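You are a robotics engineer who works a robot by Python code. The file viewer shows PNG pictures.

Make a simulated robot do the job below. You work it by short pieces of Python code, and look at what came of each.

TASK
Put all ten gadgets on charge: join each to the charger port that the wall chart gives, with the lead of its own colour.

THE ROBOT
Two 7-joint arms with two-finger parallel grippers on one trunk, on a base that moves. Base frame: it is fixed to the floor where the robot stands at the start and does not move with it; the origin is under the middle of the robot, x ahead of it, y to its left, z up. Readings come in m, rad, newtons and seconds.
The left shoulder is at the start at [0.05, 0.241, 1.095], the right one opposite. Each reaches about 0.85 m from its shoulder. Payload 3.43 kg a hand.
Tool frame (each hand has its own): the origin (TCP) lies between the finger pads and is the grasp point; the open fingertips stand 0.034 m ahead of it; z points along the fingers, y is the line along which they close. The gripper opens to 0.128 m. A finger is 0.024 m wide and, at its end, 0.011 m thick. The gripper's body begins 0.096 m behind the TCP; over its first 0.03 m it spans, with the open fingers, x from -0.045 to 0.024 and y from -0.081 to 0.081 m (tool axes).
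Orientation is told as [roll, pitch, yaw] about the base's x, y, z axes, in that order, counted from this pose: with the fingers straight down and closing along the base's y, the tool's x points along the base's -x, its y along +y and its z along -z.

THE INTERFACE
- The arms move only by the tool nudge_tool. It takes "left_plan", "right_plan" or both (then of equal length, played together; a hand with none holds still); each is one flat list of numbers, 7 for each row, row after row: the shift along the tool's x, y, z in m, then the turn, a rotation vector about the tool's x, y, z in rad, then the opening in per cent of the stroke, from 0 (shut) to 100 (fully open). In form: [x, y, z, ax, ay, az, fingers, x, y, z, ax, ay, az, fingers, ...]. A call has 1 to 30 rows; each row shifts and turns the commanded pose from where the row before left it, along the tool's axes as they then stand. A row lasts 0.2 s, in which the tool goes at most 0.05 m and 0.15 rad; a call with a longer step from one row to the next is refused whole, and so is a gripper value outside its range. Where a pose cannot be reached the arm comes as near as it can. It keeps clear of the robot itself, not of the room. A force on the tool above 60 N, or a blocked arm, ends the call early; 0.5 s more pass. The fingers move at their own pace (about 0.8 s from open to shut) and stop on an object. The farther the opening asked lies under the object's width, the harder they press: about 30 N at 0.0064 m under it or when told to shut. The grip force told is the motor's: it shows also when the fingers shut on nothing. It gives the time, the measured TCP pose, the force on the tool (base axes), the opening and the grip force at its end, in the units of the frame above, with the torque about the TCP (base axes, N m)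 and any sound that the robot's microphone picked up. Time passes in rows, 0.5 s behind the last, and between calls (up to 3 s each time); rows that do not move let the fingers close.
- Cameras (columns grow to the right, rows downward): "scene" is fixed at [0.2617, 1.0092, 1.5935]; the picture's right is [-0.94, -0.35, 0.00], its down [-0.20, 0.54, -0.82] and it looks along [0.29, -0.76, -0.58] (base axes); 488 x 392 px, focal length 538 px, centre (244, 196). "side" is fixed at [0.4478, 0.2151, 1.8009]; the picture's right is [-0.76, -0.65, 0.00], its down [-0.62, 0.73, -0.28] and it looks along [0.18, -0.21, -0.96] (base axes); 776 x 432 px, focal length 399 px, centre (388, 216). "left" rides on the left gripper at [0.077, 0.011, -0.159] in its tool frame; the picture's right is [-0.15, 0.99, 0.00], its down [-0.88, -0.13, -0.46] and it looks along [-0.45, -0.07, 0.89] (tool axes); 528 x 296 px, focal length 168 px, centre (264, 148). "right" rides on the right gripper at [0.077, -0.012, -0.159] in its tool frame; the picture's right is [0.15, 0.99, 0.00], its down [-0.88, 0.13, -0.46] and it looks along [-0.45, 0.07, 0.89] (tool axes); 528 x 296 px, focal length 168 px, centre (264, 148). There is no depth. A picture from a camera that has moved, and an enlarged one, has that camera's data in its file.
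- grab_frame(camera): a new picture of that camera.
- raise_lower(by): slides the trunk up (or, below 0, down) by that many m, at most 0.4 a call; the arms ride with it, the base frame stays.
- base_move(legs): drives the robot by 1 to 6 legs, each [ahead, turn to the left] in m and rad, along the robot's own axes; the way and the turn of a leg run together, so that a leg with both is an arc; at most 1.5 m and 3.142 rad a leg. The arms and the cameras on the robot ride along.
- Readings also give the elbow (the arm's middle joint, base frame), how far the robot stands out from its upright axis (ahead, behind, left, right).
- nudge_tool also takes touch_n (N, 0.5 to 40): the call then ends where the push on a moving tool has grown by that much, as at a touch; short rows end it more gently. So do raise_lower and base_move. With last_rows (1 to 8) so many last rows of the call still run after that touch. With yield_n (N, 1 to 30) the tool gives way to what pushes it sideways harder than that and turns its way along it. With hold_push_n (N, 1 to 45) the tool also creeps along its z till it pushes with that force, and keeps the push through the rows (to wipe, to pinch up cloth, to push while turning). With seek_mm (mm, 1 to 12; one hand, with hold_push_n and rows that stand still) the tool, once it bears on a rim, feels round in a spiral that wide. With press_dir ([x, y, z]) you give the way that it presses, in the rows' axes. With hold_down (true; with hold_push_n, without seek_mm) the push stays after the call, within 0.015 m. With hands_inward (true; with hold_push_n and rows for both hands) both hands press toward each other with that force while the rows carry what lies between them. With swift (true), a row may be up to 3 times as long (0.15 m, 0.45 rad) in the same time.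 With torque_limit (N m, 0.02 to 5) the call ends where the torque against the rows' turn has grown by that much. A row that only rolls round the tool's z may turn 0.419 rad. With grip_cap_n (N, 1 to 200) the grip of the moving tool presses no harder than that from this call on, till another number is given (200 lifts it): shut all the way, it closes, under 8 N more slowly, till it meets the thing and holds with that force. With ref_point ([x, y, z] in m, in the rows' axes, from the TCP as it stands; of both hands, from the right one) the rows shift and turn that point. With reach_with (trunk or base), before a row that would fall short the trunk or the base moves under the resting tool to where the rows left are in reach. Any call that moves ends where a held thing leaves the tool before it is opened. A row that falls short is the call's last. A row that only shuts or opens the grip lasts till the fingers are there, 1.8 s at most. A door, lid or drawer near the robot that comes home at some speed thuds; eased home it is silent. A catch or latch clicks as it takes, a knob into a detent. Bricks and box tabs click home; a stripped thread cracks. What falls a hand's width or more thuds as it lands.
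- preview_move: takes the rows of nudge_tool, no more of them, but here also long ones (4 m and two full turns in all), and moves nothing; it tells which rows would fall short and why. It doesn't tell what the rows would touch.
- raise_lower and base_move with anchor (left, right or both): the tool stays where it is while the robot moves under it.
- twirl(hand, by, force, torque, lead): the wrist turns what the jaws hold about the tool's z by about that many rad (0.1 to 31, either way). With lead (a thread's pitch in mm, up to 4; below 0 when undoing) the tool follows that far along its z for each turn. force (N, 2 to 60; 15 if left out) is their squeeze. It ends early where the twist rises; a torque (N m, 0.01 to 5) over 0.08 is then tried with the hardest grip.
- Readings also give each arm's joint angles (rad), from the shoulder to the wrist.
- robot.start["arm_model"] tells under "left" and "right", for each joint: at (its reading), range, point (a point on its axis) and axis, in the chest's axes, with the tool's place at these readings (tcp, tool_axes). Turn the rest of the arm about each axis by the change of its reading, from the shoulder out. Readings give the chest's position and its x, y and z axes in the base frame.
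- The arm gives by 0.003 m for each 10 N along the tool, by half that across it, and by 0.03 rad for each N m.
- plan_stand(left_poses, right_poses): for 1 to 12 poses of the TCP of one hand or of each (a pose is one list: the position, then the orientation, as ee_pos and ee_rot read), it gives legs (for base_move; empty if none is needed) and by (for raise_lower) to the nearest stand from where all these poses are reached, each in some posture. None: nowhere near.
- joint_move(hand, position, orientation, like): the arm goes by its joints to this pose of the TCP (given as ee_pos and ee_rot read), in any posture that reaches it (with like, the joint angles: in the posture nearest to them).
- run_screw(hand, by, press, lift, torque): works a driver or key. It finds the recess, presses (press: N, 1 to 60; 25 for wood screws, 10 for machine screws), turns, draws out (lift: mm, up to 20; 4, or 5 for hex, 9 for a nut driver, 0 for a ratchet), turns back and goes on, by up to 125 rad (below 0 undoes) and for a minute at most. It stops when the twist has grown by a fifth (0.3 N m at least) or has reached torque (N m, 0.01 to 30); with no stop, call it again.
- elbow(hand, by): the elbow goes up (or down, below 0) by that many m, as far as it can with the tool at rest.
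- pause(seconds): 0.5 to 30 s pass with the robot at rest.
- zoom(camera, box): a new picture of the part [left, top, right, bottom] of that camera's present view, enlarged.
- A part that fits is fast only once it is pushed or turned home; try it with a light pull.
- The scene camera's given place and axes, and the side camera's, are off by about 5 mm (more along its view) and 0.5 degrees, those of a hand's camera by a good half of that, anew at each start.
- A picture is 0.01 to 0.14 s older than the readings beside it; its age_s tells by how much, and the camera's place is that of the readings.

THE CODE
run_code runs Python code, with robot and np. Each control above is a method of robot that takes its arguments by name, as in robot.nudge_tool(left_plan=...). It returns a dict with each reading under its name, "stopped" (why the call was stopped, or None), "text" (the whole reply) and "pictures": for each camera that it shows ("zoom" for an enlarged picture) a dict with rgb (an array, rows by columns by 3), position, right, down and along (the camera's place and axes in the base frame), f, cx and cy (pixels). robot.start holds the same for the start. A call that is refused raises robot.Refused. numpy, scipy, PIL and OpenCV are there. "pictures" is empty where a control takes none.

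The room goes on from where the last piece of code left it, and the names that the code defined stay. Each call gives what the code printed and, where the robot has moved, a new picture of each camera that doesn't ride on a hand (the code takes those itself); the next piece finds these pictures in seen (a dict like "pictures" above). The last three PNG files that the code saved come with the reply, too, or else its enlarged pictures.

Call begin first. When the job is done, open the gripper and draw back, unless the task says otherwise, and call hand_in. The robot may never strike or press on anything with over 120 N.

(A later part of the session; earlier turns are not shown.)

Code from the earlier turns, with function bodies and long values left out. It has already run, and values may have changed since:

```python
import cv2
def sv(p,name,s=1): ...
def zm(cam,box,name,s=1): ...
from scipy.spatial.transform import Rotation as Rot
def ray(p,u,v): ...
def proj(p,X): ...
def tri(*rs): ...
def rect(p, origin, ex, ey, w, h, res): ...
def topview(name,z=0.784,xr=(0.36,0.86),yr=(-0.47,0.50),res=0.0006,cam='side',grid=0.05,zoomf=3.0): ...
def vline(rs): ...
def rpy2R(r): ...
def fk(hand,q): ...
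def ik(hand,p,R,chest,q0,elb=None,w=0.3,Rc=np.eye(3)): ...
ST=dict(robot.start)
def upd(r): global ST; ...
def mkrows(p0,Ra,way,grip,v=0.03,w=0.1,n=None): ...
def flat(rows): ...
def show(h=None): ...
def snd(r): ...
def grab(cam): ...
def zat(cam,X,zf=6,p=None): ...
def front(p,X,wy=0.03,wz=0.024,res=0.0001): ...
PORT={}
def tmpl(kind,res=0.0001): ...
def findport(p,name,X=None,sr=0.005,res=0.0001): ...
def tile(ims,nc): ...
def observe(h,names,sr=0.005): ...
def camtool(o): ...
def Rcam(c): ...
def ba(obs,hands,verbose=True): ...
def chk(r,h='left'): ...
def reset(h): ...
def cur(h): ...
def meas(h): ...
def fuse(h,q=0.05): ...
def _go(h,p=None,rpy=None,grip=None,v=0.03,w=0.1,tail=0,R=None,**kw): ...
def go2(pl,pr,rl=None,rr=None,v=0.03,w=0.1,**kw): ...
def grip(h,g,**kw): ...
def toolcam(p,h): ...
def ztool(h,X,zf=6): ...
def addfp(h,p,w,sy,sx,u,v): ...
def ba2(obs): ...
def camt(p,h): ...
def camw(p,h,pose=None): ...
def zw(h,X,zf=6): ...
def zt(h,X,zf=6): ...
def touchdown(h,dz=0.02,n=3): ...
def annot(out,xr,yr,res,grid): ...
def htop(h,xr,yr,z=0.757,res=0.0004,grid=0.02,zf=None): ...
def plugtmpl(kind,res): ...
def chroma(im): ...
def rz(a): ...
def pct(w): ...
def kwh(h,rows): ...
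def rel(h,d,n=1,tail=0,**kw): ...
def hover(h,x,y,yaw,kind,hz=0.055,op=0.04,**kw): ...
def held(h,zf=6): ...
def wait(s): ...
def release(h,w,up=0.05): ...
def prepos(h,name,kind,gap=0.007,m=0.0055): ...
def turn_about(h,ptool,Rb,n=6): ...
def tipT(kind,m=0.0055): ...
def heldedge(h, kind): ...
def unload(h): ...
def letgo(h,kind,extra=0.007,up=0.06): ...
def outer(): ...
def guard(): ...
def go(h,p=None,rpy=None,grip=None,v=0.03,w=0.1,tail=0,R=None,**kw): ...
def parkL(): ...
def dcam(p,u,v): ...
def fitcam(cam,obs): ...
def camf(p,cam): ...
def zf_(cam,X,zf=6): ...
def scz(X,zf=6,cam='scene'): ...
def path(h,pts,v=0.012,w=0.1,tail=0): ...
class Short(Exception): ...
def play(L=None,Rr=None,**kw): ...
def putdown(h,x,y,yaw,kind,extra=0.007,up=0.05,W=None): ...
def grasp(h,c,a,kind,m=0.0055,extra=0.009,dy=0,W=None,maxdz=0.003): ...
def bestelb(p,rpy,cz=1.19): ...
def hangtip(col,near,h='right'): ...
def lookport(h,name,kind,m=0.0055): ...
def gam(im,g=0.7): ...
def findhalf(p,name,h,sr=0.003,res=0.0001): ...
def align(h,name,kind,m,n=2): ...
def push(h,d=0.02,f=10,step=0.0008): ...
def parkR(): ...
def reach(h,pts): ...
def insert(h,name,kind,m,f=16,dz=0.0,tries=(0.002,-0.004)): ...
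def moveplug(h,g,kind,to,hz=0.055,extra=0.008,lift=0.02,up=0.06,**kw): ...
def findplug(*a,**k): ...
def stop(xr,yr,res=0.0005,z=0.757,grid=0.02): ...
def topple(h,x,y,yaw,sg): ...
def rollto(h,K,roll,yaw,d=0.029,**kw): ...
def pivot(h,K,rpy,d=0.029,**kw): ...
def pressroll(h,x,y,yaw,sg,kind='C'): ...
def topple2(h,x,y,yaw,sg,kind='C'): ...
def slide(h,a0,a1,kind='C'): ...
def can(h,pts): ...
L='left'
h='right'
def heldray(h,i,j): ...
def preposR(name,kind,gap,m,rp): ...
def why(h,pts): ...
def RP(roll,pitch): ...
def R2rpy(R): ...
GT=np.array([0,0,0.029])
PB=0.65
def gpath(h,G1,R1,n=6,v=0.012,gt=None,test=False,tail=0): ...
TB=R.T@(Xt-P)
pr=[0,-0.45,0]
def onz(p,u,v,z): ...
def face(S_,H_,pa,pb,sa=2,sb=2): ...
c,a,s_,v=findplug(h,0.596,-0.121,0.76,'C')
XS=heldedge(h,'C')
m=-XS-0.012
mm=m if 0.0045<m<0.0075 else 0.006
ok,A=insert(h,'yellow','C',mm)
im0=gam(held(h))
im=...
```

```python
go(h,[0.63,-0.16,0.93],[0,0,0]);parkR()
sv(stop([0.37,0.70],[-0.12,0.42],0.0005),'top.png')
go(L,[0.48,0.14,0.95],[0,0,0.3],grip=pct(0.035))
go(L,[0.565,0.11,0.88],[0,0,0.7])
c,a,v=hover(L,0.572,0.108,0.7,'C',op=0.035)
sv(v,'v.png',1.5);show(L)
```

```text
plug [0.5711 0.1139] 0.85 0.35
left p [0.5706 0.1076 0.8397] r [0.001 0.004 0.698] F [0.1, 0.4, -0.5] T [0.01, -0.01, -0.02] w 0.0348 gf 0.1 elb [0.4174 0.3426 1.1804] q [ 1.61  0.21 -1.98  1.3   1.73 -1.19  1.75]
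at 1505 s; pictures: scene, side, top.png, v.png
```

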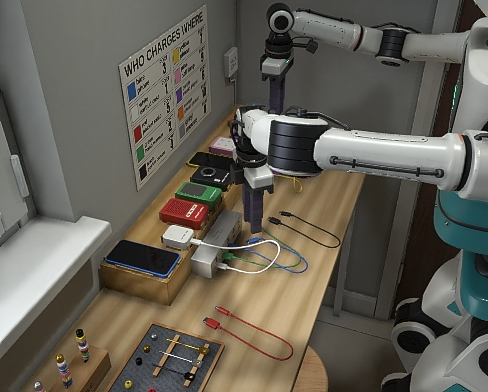

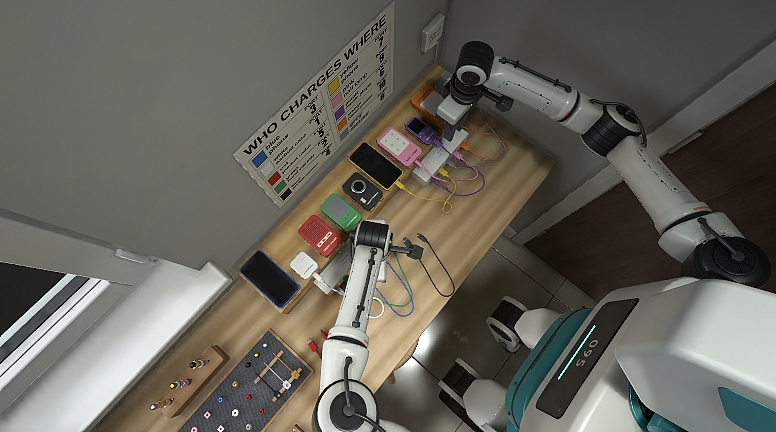

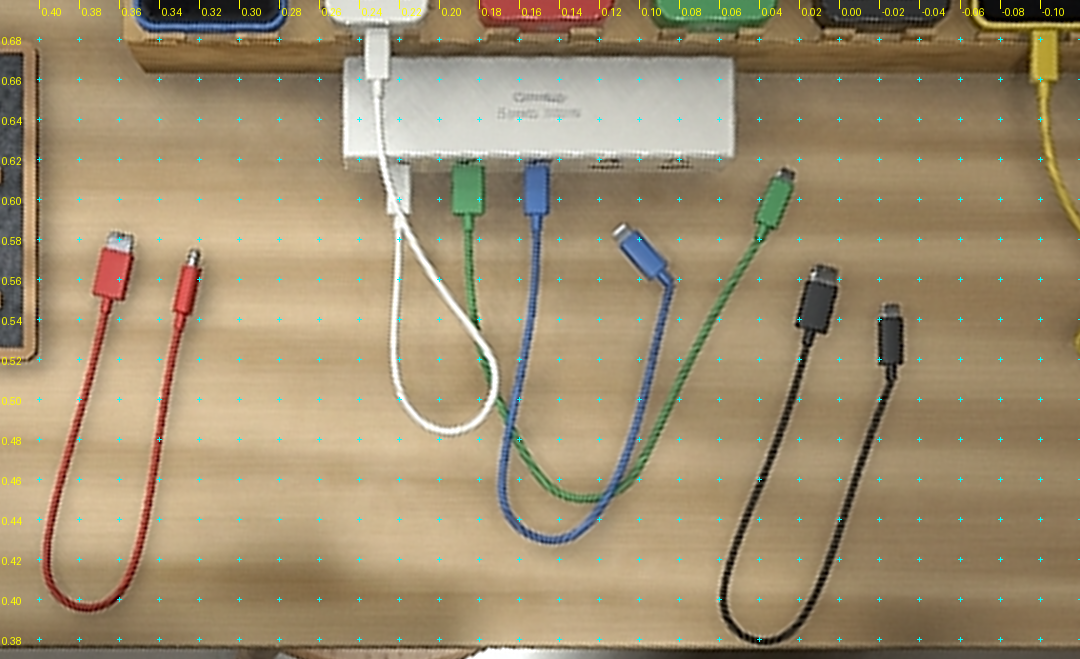

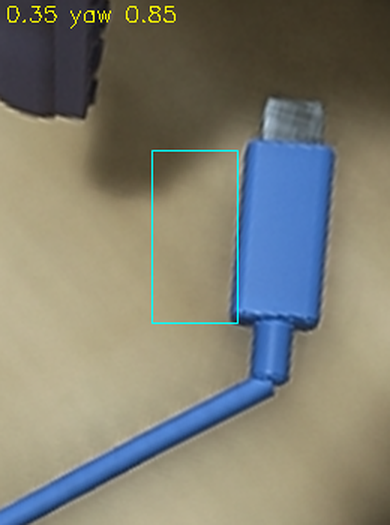

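```python
c,a,v=hover(L,0.573,0.098,0.76,'C',op=0.035)
assert findplug.last>0.7
assert grasp(L,c,a,'C',m=0.006)
rel(L,[0,0,0.04],4)
go(L,[0.54,0.11,0.88],[0,0,0.3],v=0.012,tail=1)
XS=heldedge(L,'C');m=-XS-0.012;print('m',m)
mm=m if 0.0045<m<0.0075 else 0.006
im0=gam(held(L))
go(L,[0.52,0.19,0.905],[0,0,0.1],v=0.012)
go(L,[0.53,0.28,0.89],[0,0,0.0],v=0.012)
go(L,prepos(L,'blue','C',0.03,mm)+[0,0,0.01],[0,0,0],v=0.01,tail=1)
sv(np.hstack([cv2.resize(v,(416,560)),im0]),'v.png');sv(gam(htop(L,[0.44,0.68],[0.05,0.38],res=0.0004,z=0.79)),'top.png');sv(scz([0.54,0.2,0.79],3.5),'s.png',1.7);show(L)
```

```text
plug [0.5812 0.1065] 0.75 1.2
grasp: touch dz -0.0006 width 0.0111 force 30.5 [0.3, -0.1, 0.0]
m 0.005299999999999996
left p [0.6164 0.3085 0.8661] r [ 0.004 -0.001  0.004] F [0.5, -0.1, -0.4] T [-0.02, -0.01, -0.01] w 0.0111 gf 30.2 elb [0.3746 0.4593 1.191 ] q [ 1.64  0.62 -1.96  1.28  1.73 -1.26  0.63]
at 1521 s; pictures: scene, side, v.png, top.png, s.png
```

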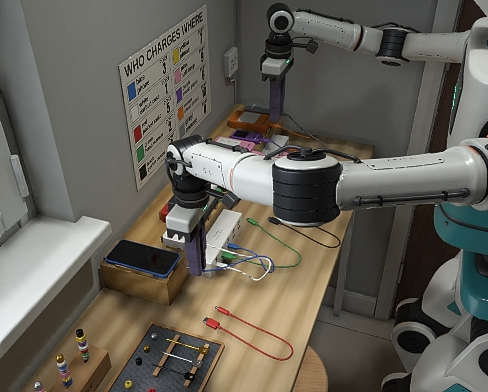

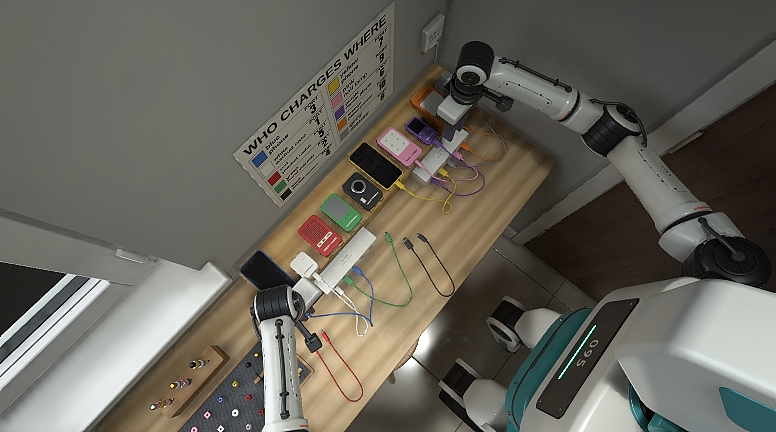

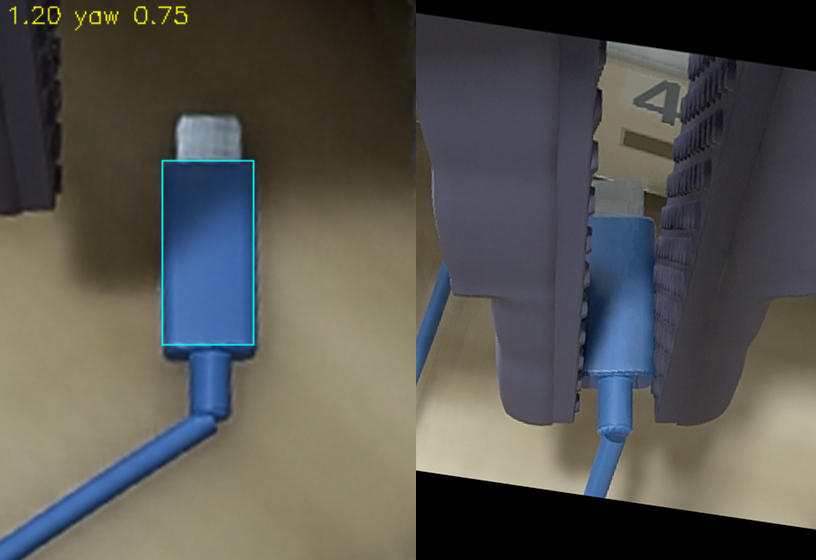

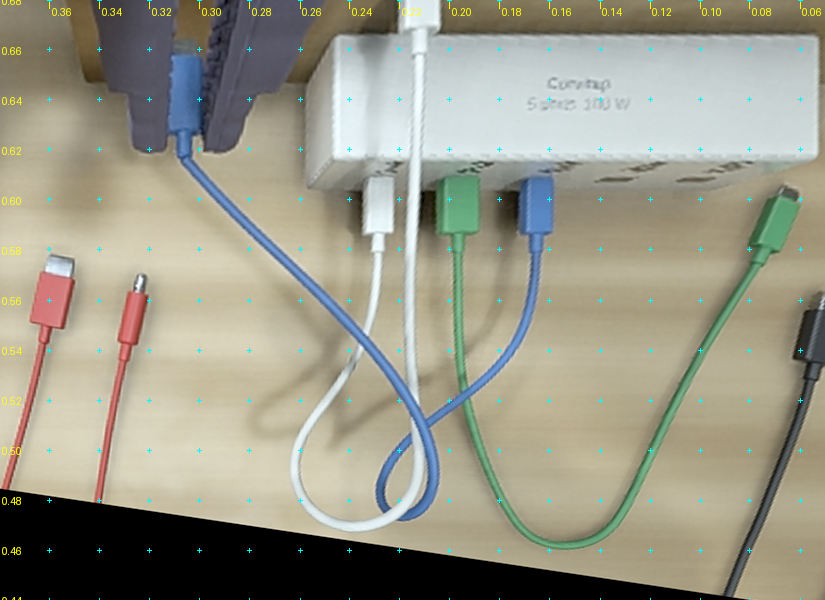

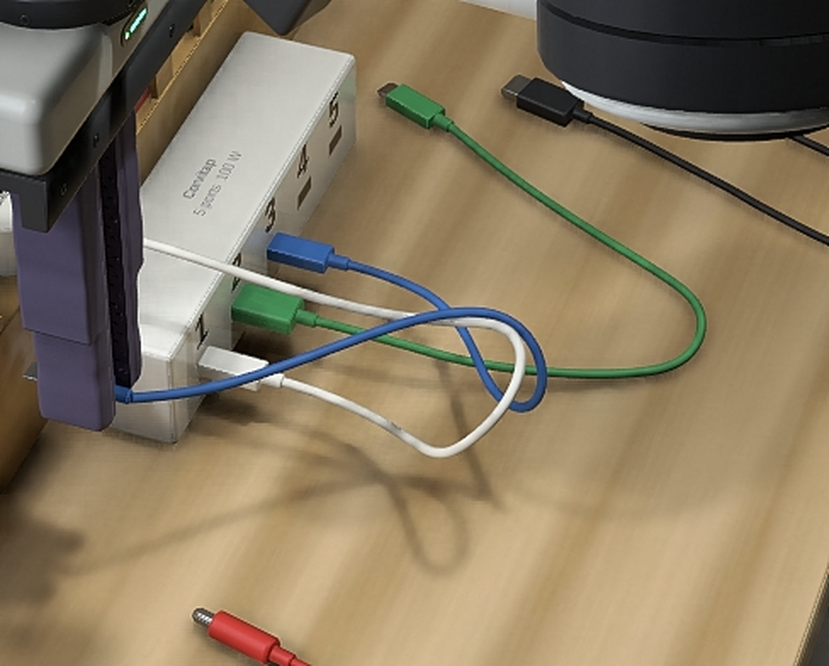

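```python
ok,A=insert(L,'blue','C',mm)
im0=gam(held(L));sv(gam(A),'a.png')
if ok:
    im=letgo(L,'C',up=0.06);sv(np.hstack([im0,gam(im)]),'v.png')
else: sv(im0,'v.png')
sv(scz([0.56,0.2,0.79],3.5),'s.png',1.7);show(L)
```

```text
align dy -0.0007 dz -0.0008 s 0.70
align dy -0.0002 dz -0.0020 s 0.57
  est off left [-0.0072  0.0005 -0.    ] [-0.0003  0.0193  0.0005]
   heard: snap
push: went [ 0.0124  0.0005 -0.    ] F [-12.9, 0.8, 2.8] ['heard: snap'] no stop
unloaded [-0.2, 0.1, -1.5] [0.6513, 0.3089, 0.8556]
left p [0.6481 0.3091 0.9158] r [-0.001  0.    -0.003] F [-0.3, 0.5, -0.9] T [-0.02, 0.01, 0.01] w 0.0187 gf 0.1 elb [0.3857 0.4409 1.2058] q [ 1.69  0.55 -1.91  1.1   1.79 -1.37  0.52]
at 1534 s; pictures: scene, side, a.png, v.png, s.png
```

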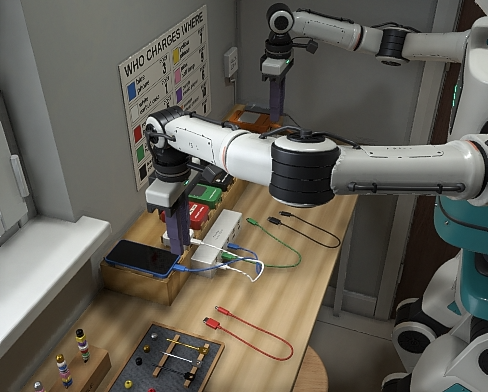

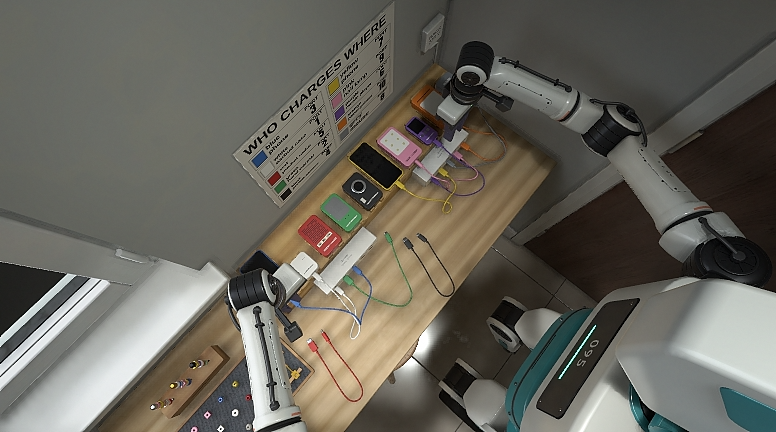

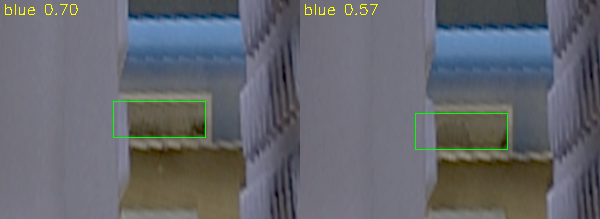

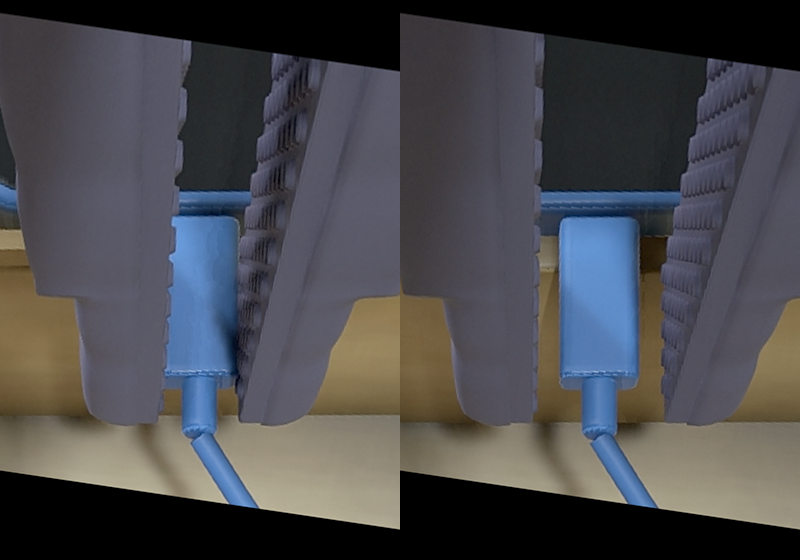

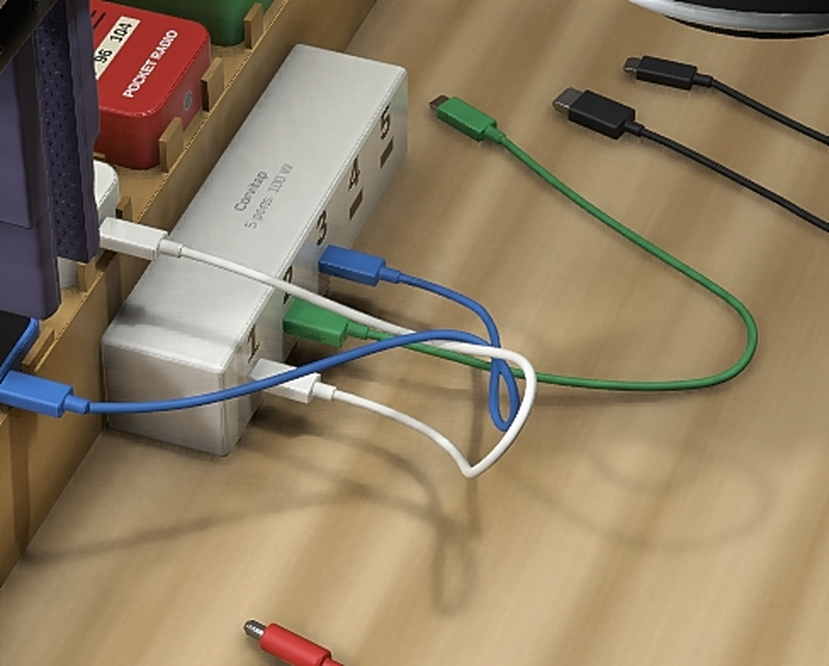

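```python
go(L,[0.58,0.20,0.925],[0,0,0],grip=pct(0.04));go(L,[0.548,0.03,0.90],[0,0,-0.15])
c,a,v=hover(L,0.548,0.012,-0.18,'A')
sv(v,'v.png',1.5);show(L)
assert findplug.last>0.7
assert grasp(L,c,a,'A')
rel(L,[0,0,0.02],3)
z_=cur(L)[0][2]
go(L,[0.54,0.07,z_],[0,0,-0.05],v=0.008)
go(L,prepos(L,'P4','A',0.025),[0,0,0],v=0.008,tail=1)
XS=heldedge(L,'A');m=-XS-0.012;print('m',m)
sv(np.hstack([cv2.resize(v,(416,560)),gam(held(L))]),'v.png');sv(gam(htop(L,[0.40,0.66],[-0.08,0.22],res=0.0004)),'top.png');sv(scz([0.55,0.06,0.77],4),'s.png',1.5);show(L)
```

```text
plug [0.5569 0.0087] -0.25 1.12
left p [0.5488 0.0113 0.8395] r [ 0.001  0.002 -0.18 ] F [0.5, 0.1, 0.9] T [0.03, -0.03, -0.02] w 0.04 gf 0.0 elb [0.4179 0.2661 1.1709] q [ 1.55 -0.04 -1.92  1.14  1.7  -1.24  0.98]
grasp: touch dz -0.0002 width 0.0149 force 29.7 [0.5, -0.5, -0.4]
m 0.006200000000000001
left p [0.5621 0.1187 0.8   ] r [-0.001  0.    -0.003] F [0.1, 0.0, -1.0] T [-0.01, -0.03, 0.01] w 0.0149 gf 30.2 elb [0.4141 0.3515 1.1598] q [ 1.5   0.23 -1.98  1.3   1.62 -1.14  1.07]
at 1549 s; pictures: scene, side, v.png, top.png, s.png
```

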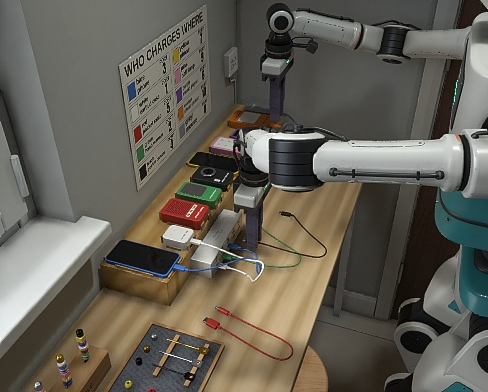

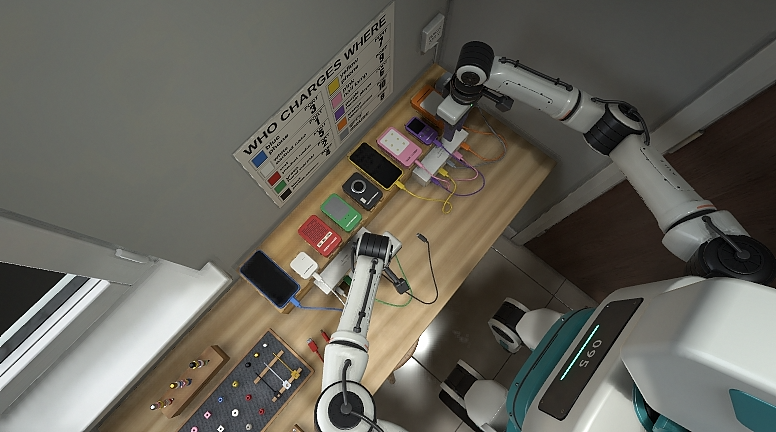

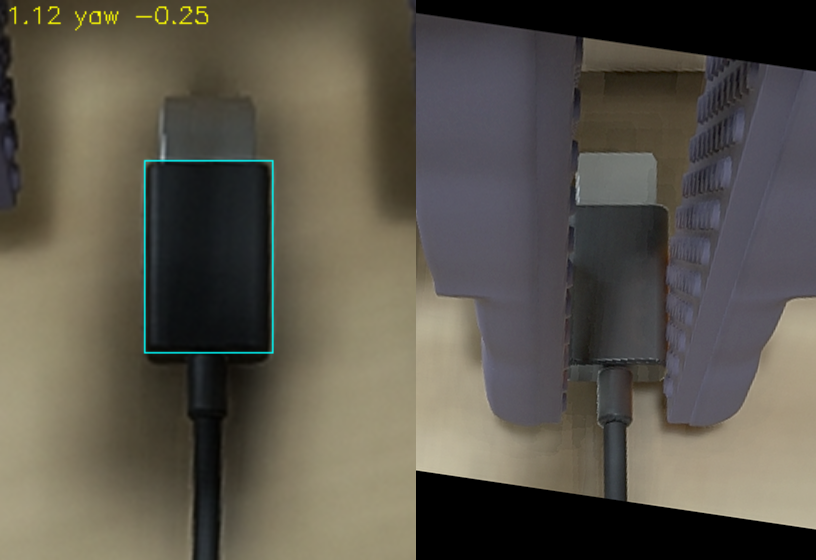

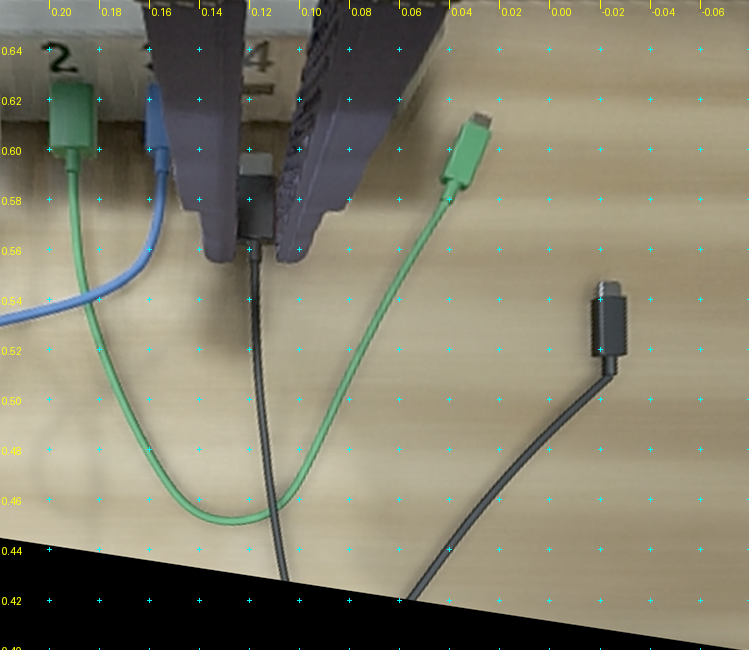

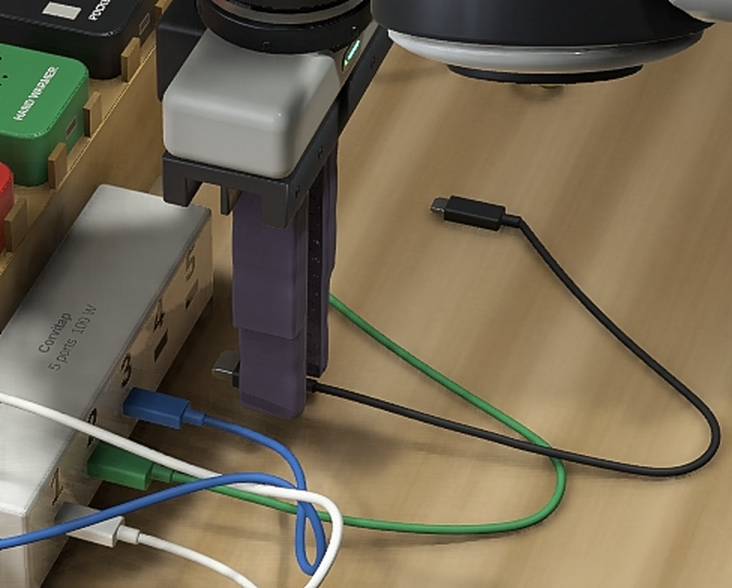

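```python
mm=0.0062
ok,A=insert(L,'P4','A',mm,f=19)
im0=gam(held(L));sv(gam(A),'a.png')
if ok:
    im=letgo(L,'A',extra=0.006,up=0.06);sv(np.hstack([im0,gam(im)]),'v.png')
else: sv(im0,'v.png')
sv(scz([0.55,0.06,0.77],4),'s.png',1.5);show(L)
```

```text
align dy -0.0012 dz 0.0004 s 0.58
align dy -0.0001 dz -0.0009 s 0.55
  est off left [-0.0075  0.0003  0.0005] [-0.0028  0.019  -0.0018]
   heard: snap
push: went [0.0146 0.0003 0.0005] F [-14.4, 2.3, 6.1] ['heard: snap'] no stop
unloaded [-0.9, 0.2, 0.0] [0.5947, 0.1196, 0.8015]
left p [0.5929 0.1181 0.8629] r [0.001 0.    0.008] F [-0.4, 0.4, -0.5] T [-0.03, 0.02, -0.01] w 0.0219 gf 0.1 elb [0.4166 0.3442 1.1891] q [ 1.61  0.22 -1.92  1.23  1.72 -1.26  0.99]
at 1562 s; pictures: scene, side, a.png, v.png, s.png
```

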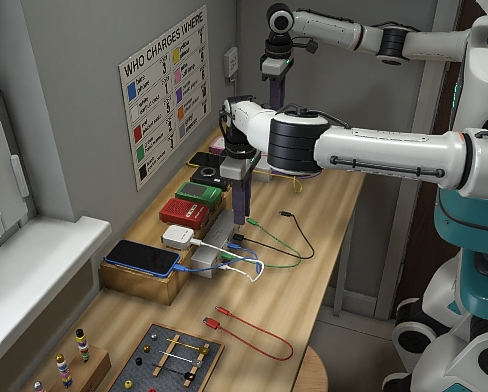

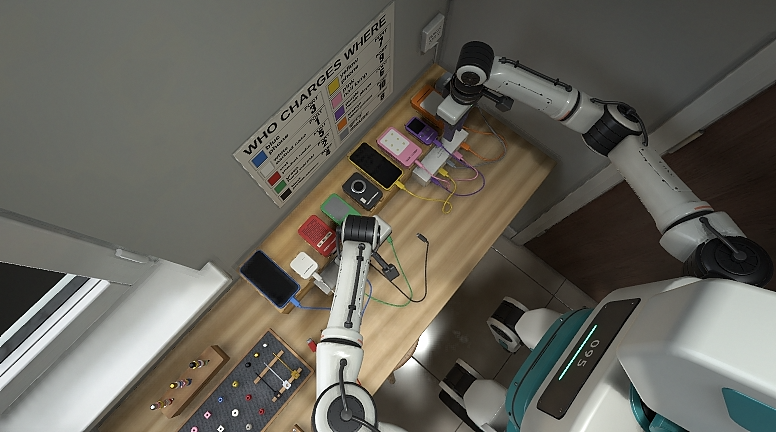

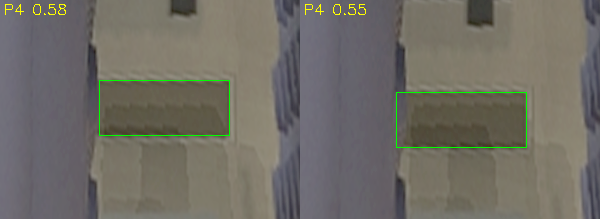

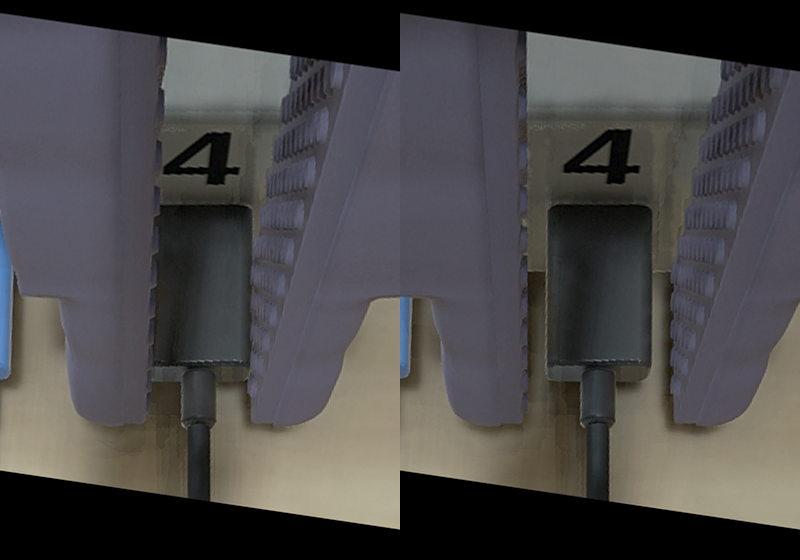

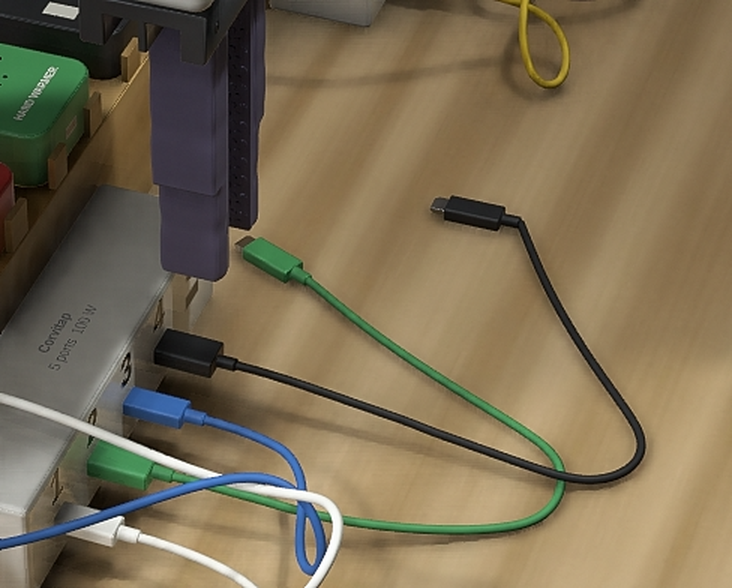

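```python
go(L,[0.59,0.13,0.925],[0,0,0],grip=pct(0.035));go(L,[0.565,0.355,0.925],[0,0,-0.2])
c,a,v=hover(L,0.565,0.362,-0.22,'A',op=0.04)
sv(v,'v.png',1.5);sv(gam(htop(L,[0.44,0.68],[0.22,0.48],res=0.0004)),'top.png');show(L)
for roll in(0,0.25,0.45):
    R=RP(roll,-PB);print(roll,can(h,[([0.55,-0.05,0.95],[0,0,0]),(PORT['red']+[0.018,0,0]-R@TB,R2rpy(R))]),end=' | ')
rpgR=[0,np.pi/2-PB,-1.57];RgR=rpy2R(rpgR)
for G in([0.52,0.10,0.89],[0.55,0.12,0.89],[0.55,0.16,0.90]): print(G,can(h,[([0.55,-0.08,0.97],[0,0.3,-0.7]),(np.array(G)-RgR@GT,rpgR)]),end=' | ')
```

```text
plug [0.5748 0.3619] -0.22 1.3
left p [0.5654 0.3618 0.8392] r [ 0.002  0.001 -0.22 ] F [-0.4, 0.7, 0.3] T [0.04, -0.02, -0.01] w 0.0395 gf 0.1 elb [0.3281 0.5135 1.186 ] q [ 1.63  0.84 -2.    1.51  1.64 -1.19  0.43]
0 True | 0.25 True | 0.45 True | [0.52, 0.1, 0.89] True | [0.55, 0.12, 0.89] True | [0.55, 0.16, 0.9] True |
at 1566 s; pictures: scene, side, v.png, top.png
```

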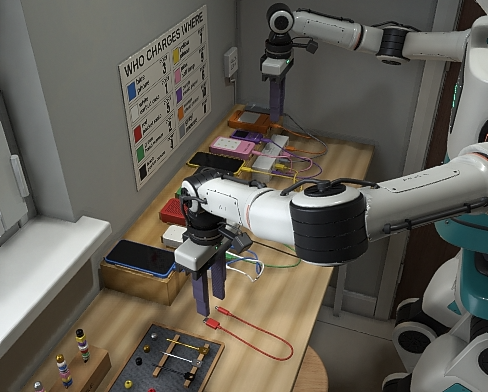

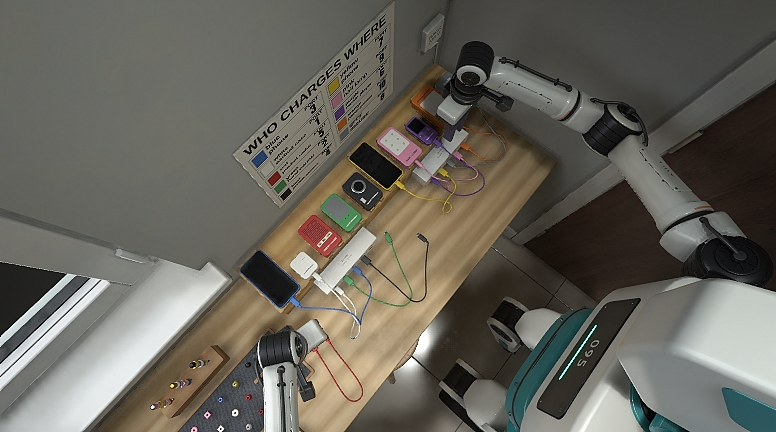

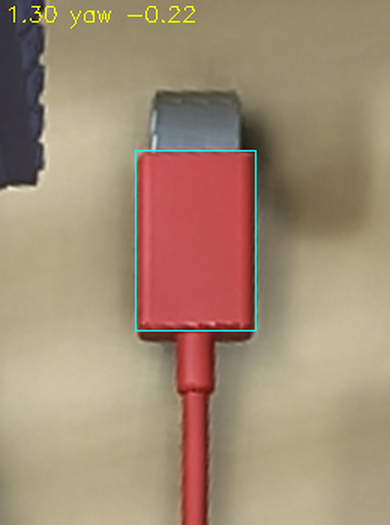

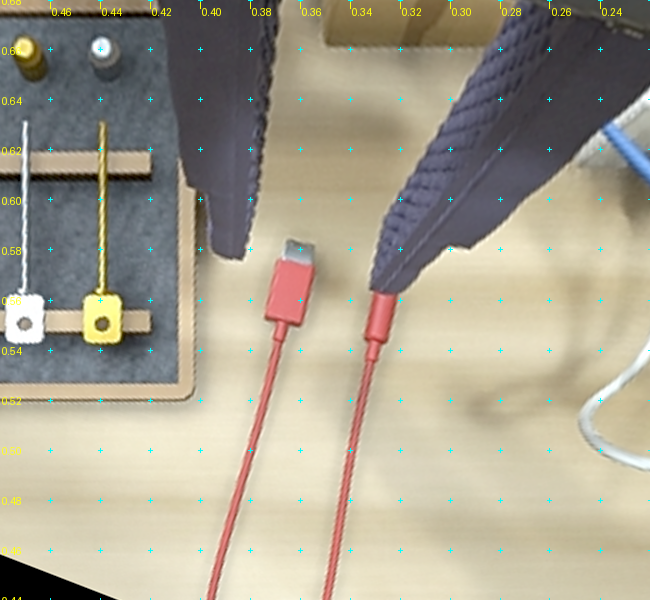

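```python
assert grasp(L,c,a,'A',extra=0.008)
rel(L,[0,0,0.04],4)
pts=[([0.565,0.335,0.91],[0,0,-0.1]),([0.58,0.33,1.03],[0,-0.15,0]),([0.60,0.335,1.16],[0,-0.35,0])]
assert reach(L,pts)
path(L,pts[:2],v=0.015)
s0=scz([0.54,0.32,0.82],3)
path(L,pts[2:],v=0.015,tail=8)
XS=heldedge(L,'A');print('m',-XS-0.012)
sv(np.hstack([s0,scz([0.54,0.32,0.82],3)]),'s.png',1.5);sv(gam(held(L)),'v.png');show(L)
```

```text
grasp: touch dz -0.0003 width 0.0148 force 29.8 [0.5, 0.5, 1.5]
every row is in reach
m 0.004199999999999999
left p [0.6002 0.335  1.1583] r [-0.001 -0.353 -0.002] F [-0.2, -0.8, -0.5] T [0.02, -0.02, -0.01] w 0.0148 gf 30.4 elb [0.2929 0.5193 1.3023] q [ 2.15  0.86 -1.76  1.59  1.72 -1.55  0.71]
at 1581 s; pictures: scene, side, s.png, v.png
```

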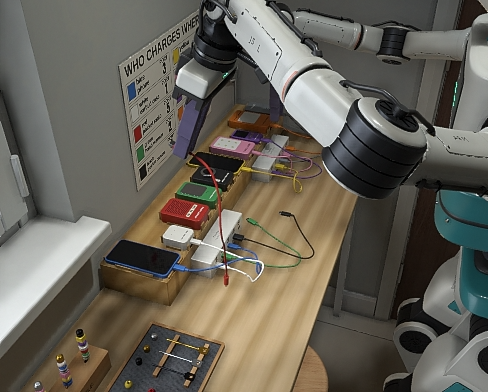

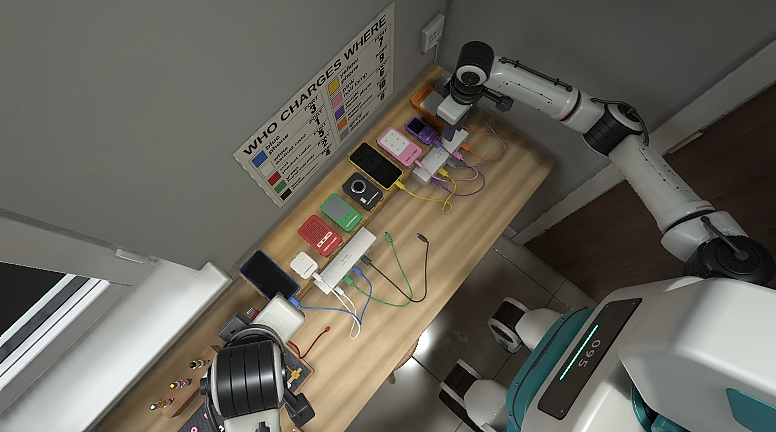

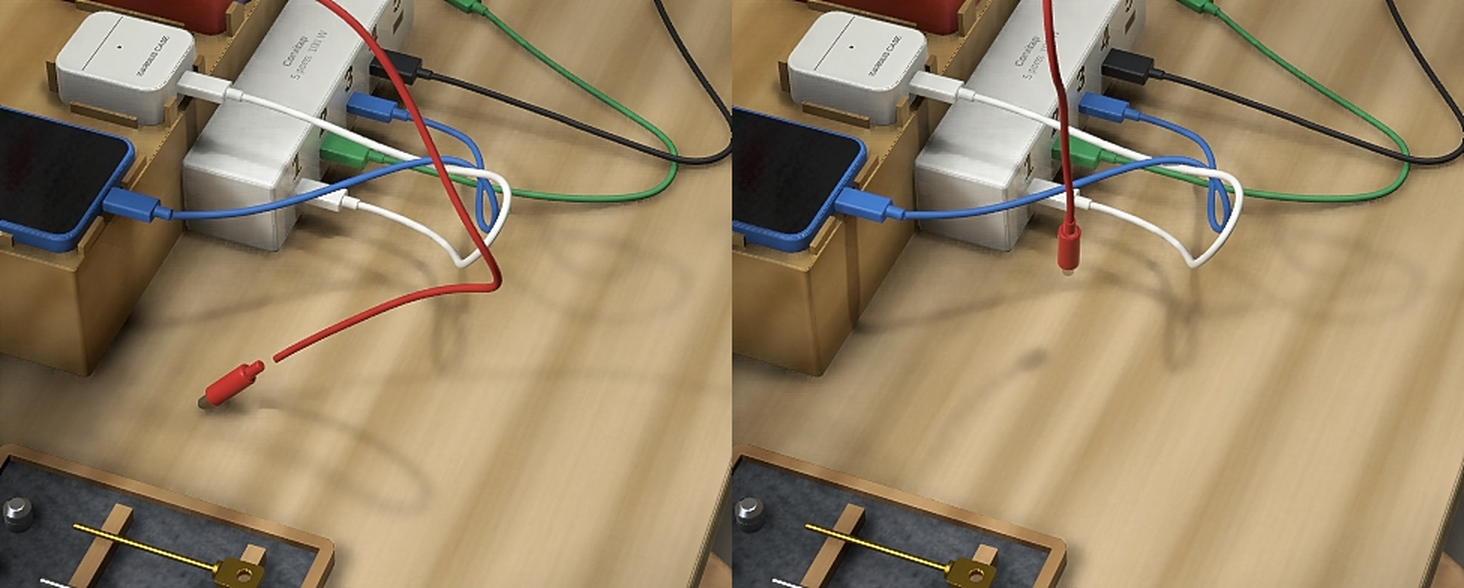

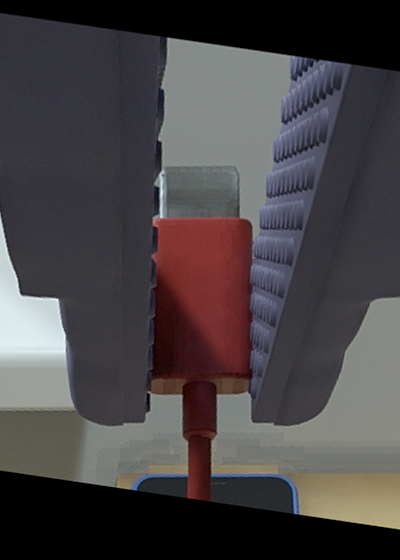

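```python
pts=[([0.60,0.33,1.26],pr),([0.60,0.13,1.26],pr),([0.60,0.125,1.235],pr)]
assert reach(L,pts)
path(L,pts,v=0.015,tail=8)
Gg=np.array([0.548,0.11,0.90])
go(h,[0.58,-0.12,0.96],[0,0.2,-0.5],grip=pct(0.045))
print(ST['right_elbow'])
go(h,[0.555,-0.02,0.94],[0,0.6,-1.1]);print(ST['right_elbow'])
go(h,Gg-RgR@GT+[0,-0.055,0],rpgR,tail=2);print(ST['right_elbow'],outer())
wait(2)
ps=zf_('scene',Gg,5);pd=zf_('side',Gg,6);ph=zw(h,Gg,3)
sv(ps,'s.png',1.5);sv(pd,'d.png',1.3);sv(gam(ph['rgb']),'hh.png',1.5);show(h)
```

```text
every row is in reach
[0.3871, -0.3135, 1.125]
[0.3719, -0.3109, 1.0789]
[0.3159, -0.3438, 1.0192] -0.41409999999999997
right p [0.5497 0.0321 0.917 ] r [-0.006  0.916 -1.57 ] F [0.2, 0.2, 0.4] T [-0.03, 0.01, -0.05] w 0.0447 gf 0.2 elb [ 0.3159 -0.3438  1.0192] q [ 0.86  0.58 -0.92  1.58  1.68 -1.14  2.21]
at 1603 s; pictures: scene, side, s.png, d.png, hh.png
```

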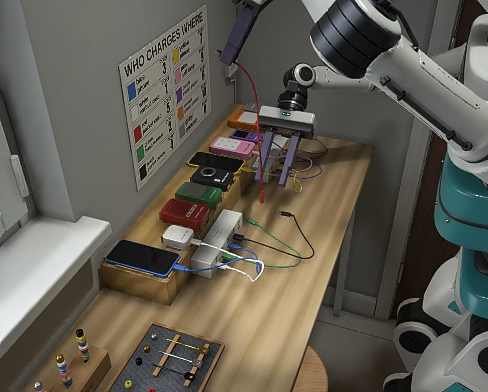

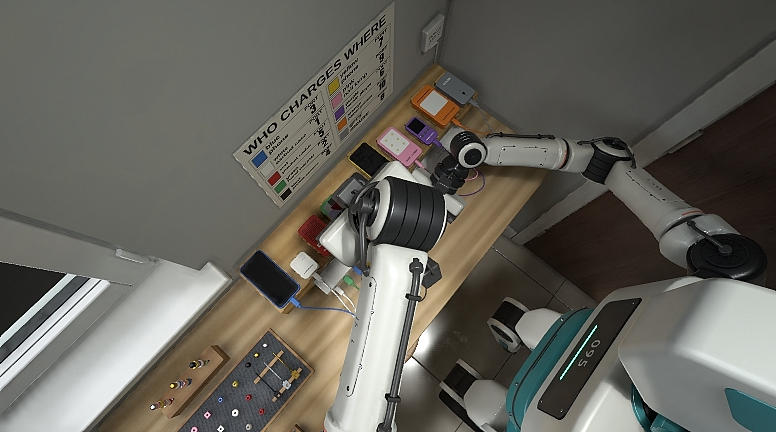

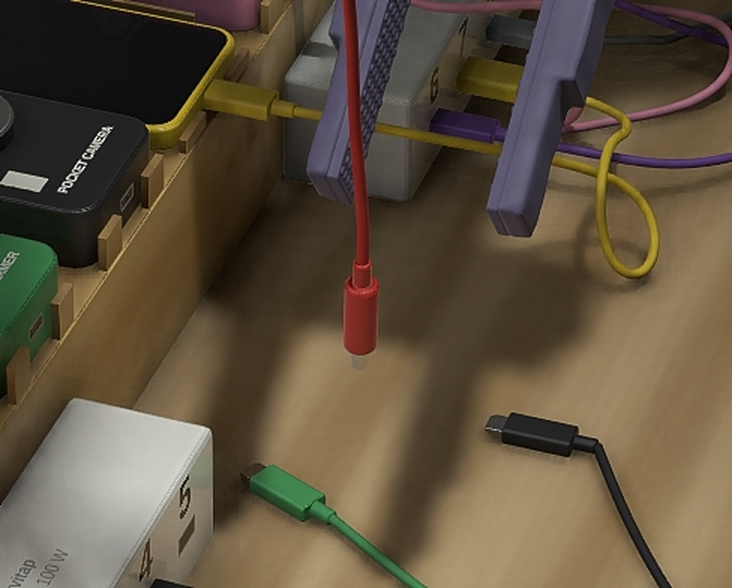

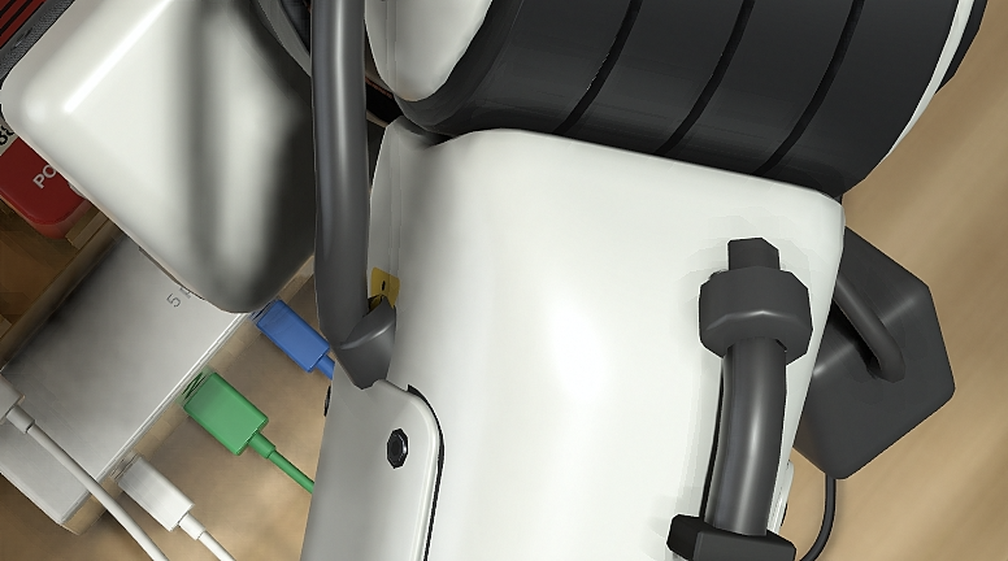

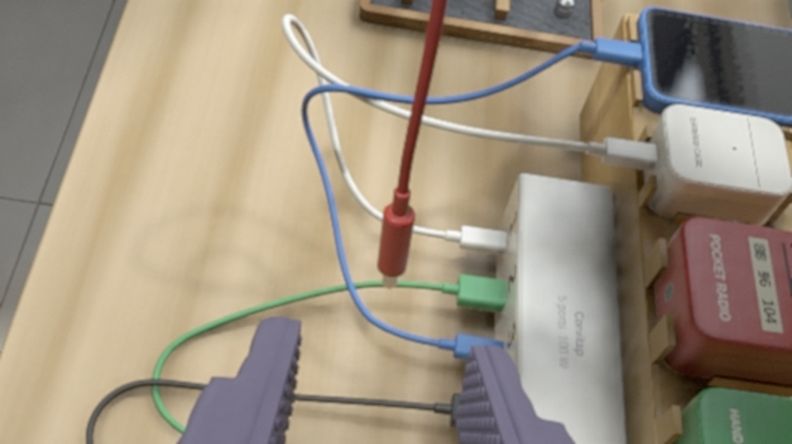

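```python
Xr,e1=tri(ray(ps,362/1.5,286/1.5),ray(ph,399/1.5,214/1.5));Xs,e2=tri(ray(ps,360/1.5,346/1.5),ray(ph,392/1.5,267/1.5));print(Xr,e1,Xs,e2,Xr-Xs)
G=(Xr+Xs)/2+[0,0,0.007];Pg=G-RgR@GT;print(G)
go(h,Pg+[0,-0.025,0],rpgR,grip=pct(0.024),v=0.008,tail=2)
go(h,Pg,rpgR,v=0.003,tail=3)
ps=zf_('scene',G,6)
sv(gam(held(h)),'v.png');sv(ps,'s.png',2);show(h)
```

```text
[0.5487 0.1107 0.903 ] [0.00032494457678229974, 0.00032494457678243147] [0.5496 0.109  0.88  ] [0.00020934225265352972, 0.0002093422526535474] [-0.0009  0.0016  0.0231]
[0.5492 0.1099 0.8985]
right p [0.5485 0.0867 0.9154] r [ 0.     0.922 -1.566] F [0.2, -0.3, -0.3] T [0.0, -0.01, 0.01] w 0.0238 gf 0.0 elb [ 0.3383 -0.3103  1.014 ] q [ 0.88  0.46 -0.96  1.54  1.6  -1.09  2.29]
at 1607 s; pictures: scene, side, v.png, s.png
```

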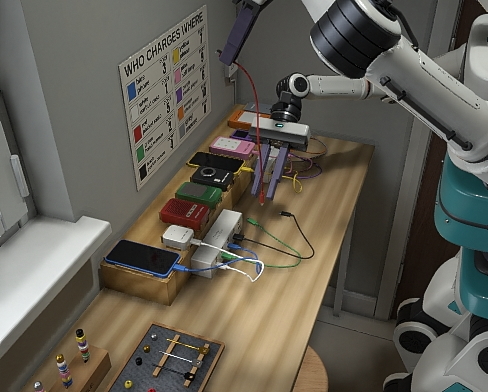

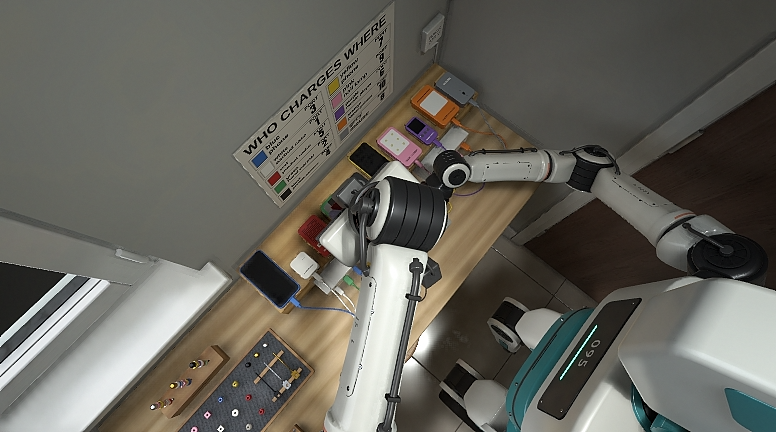

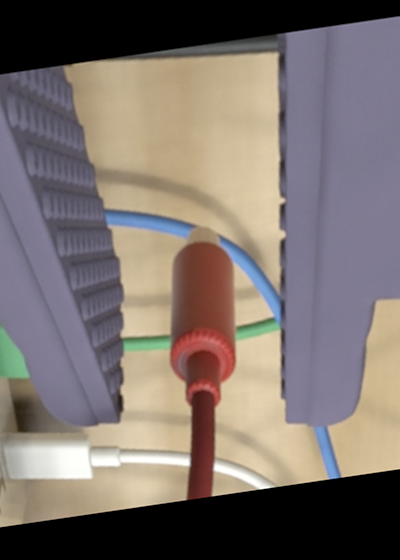

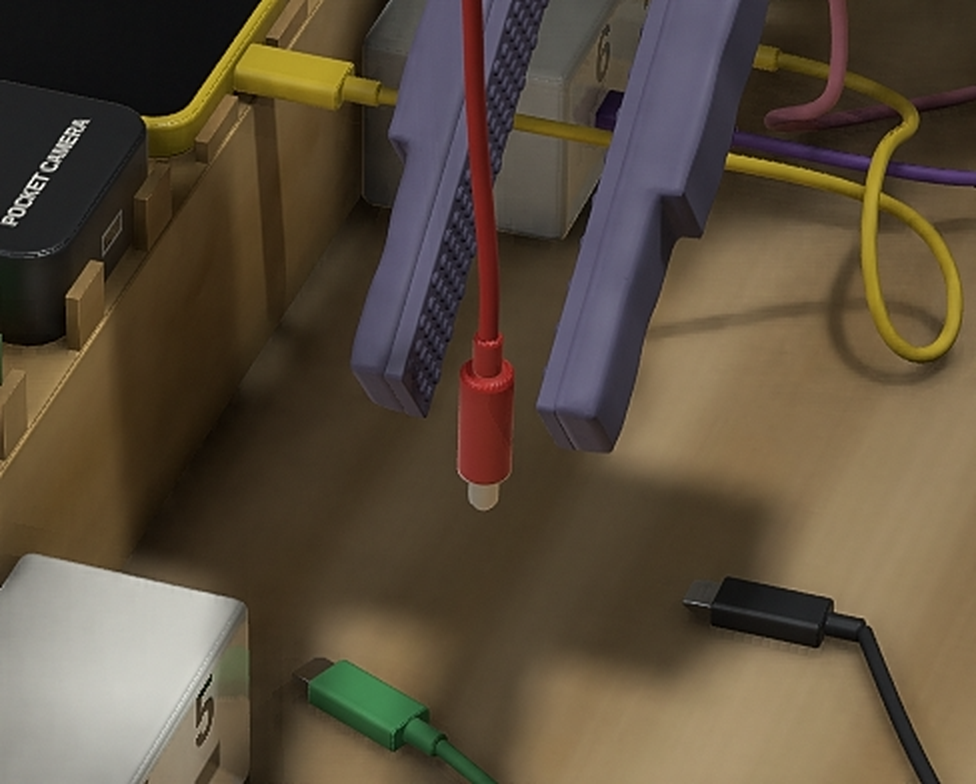

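```python
grip(h,pct(0.012));grip(h,0);print(ST['right_gripper_width'],ST['right_grip_force'])
im0=gam(held(h))
go(L,[0.60,0.14,1.15],[0,-0.35,0],v=0.015)
RR=RP(0.3,-PB)
Rm=RgR@Rot.from_rotvec(0.5*Rot.from_matrix(RgR.T@RR).as_rotvec()).as_matrix()
assert gpath(h,[0.535,0.0,0.90],Rm,n=4);print(ST['right_elbow'])
go(L,[0.59,0.14,1.03],[0,-0.2,0],v=0.015)
assert gpath(h,[0.53,-0.06,0.885],RR,n=4);print(ST['right_elbow'],outer())
go(L,[0.575,0.10,0.90],[0,0,0],v=0.015,tail=1)
sv(np.hstack([im0,gam(held(h))]),'v.png');sv(gam(htop(L,[0.42,0.66],[-0.10,0.22],res=0.0004,z=0.78)),'top.png');sv(scz([0.54,0.03,0.82],3.5),'s.png',1.5);show(L);show(h)
```

```text
0.0087 29.3
[0.3259, -0.376, 1.0682]
[0.2927, -0.4142, 1.0815] -0.47100000000000003
left p [0.5755 0.1008 0.9   ] r [-0.005  0.001 -0.002] F [0.2, 0.2, -0.3] T [0.01, 0.0, -0.01] w 0.0148 gf 29.4 elb [0.4156 0.3435 1.2121] q [ 1.68  0.22 -1.9   1.32  1.76 -1.3   1.06]
right p [ 0.5115 -0.0652  0.9072] r [ 0.373 -0.615 -0.22 ] F [0.2, -0.9, -0.9] T [0.01, -0.04, 0.01] w 0.0087 gf 30.2 elb [ 0.2938 -0.4122  1.0813] q [ 1.05  0.88 -1.4   2.3   0.55 -1.25  1.57]
at 1623 s; pictures: scene, side, v.png, top.png, s.png
```

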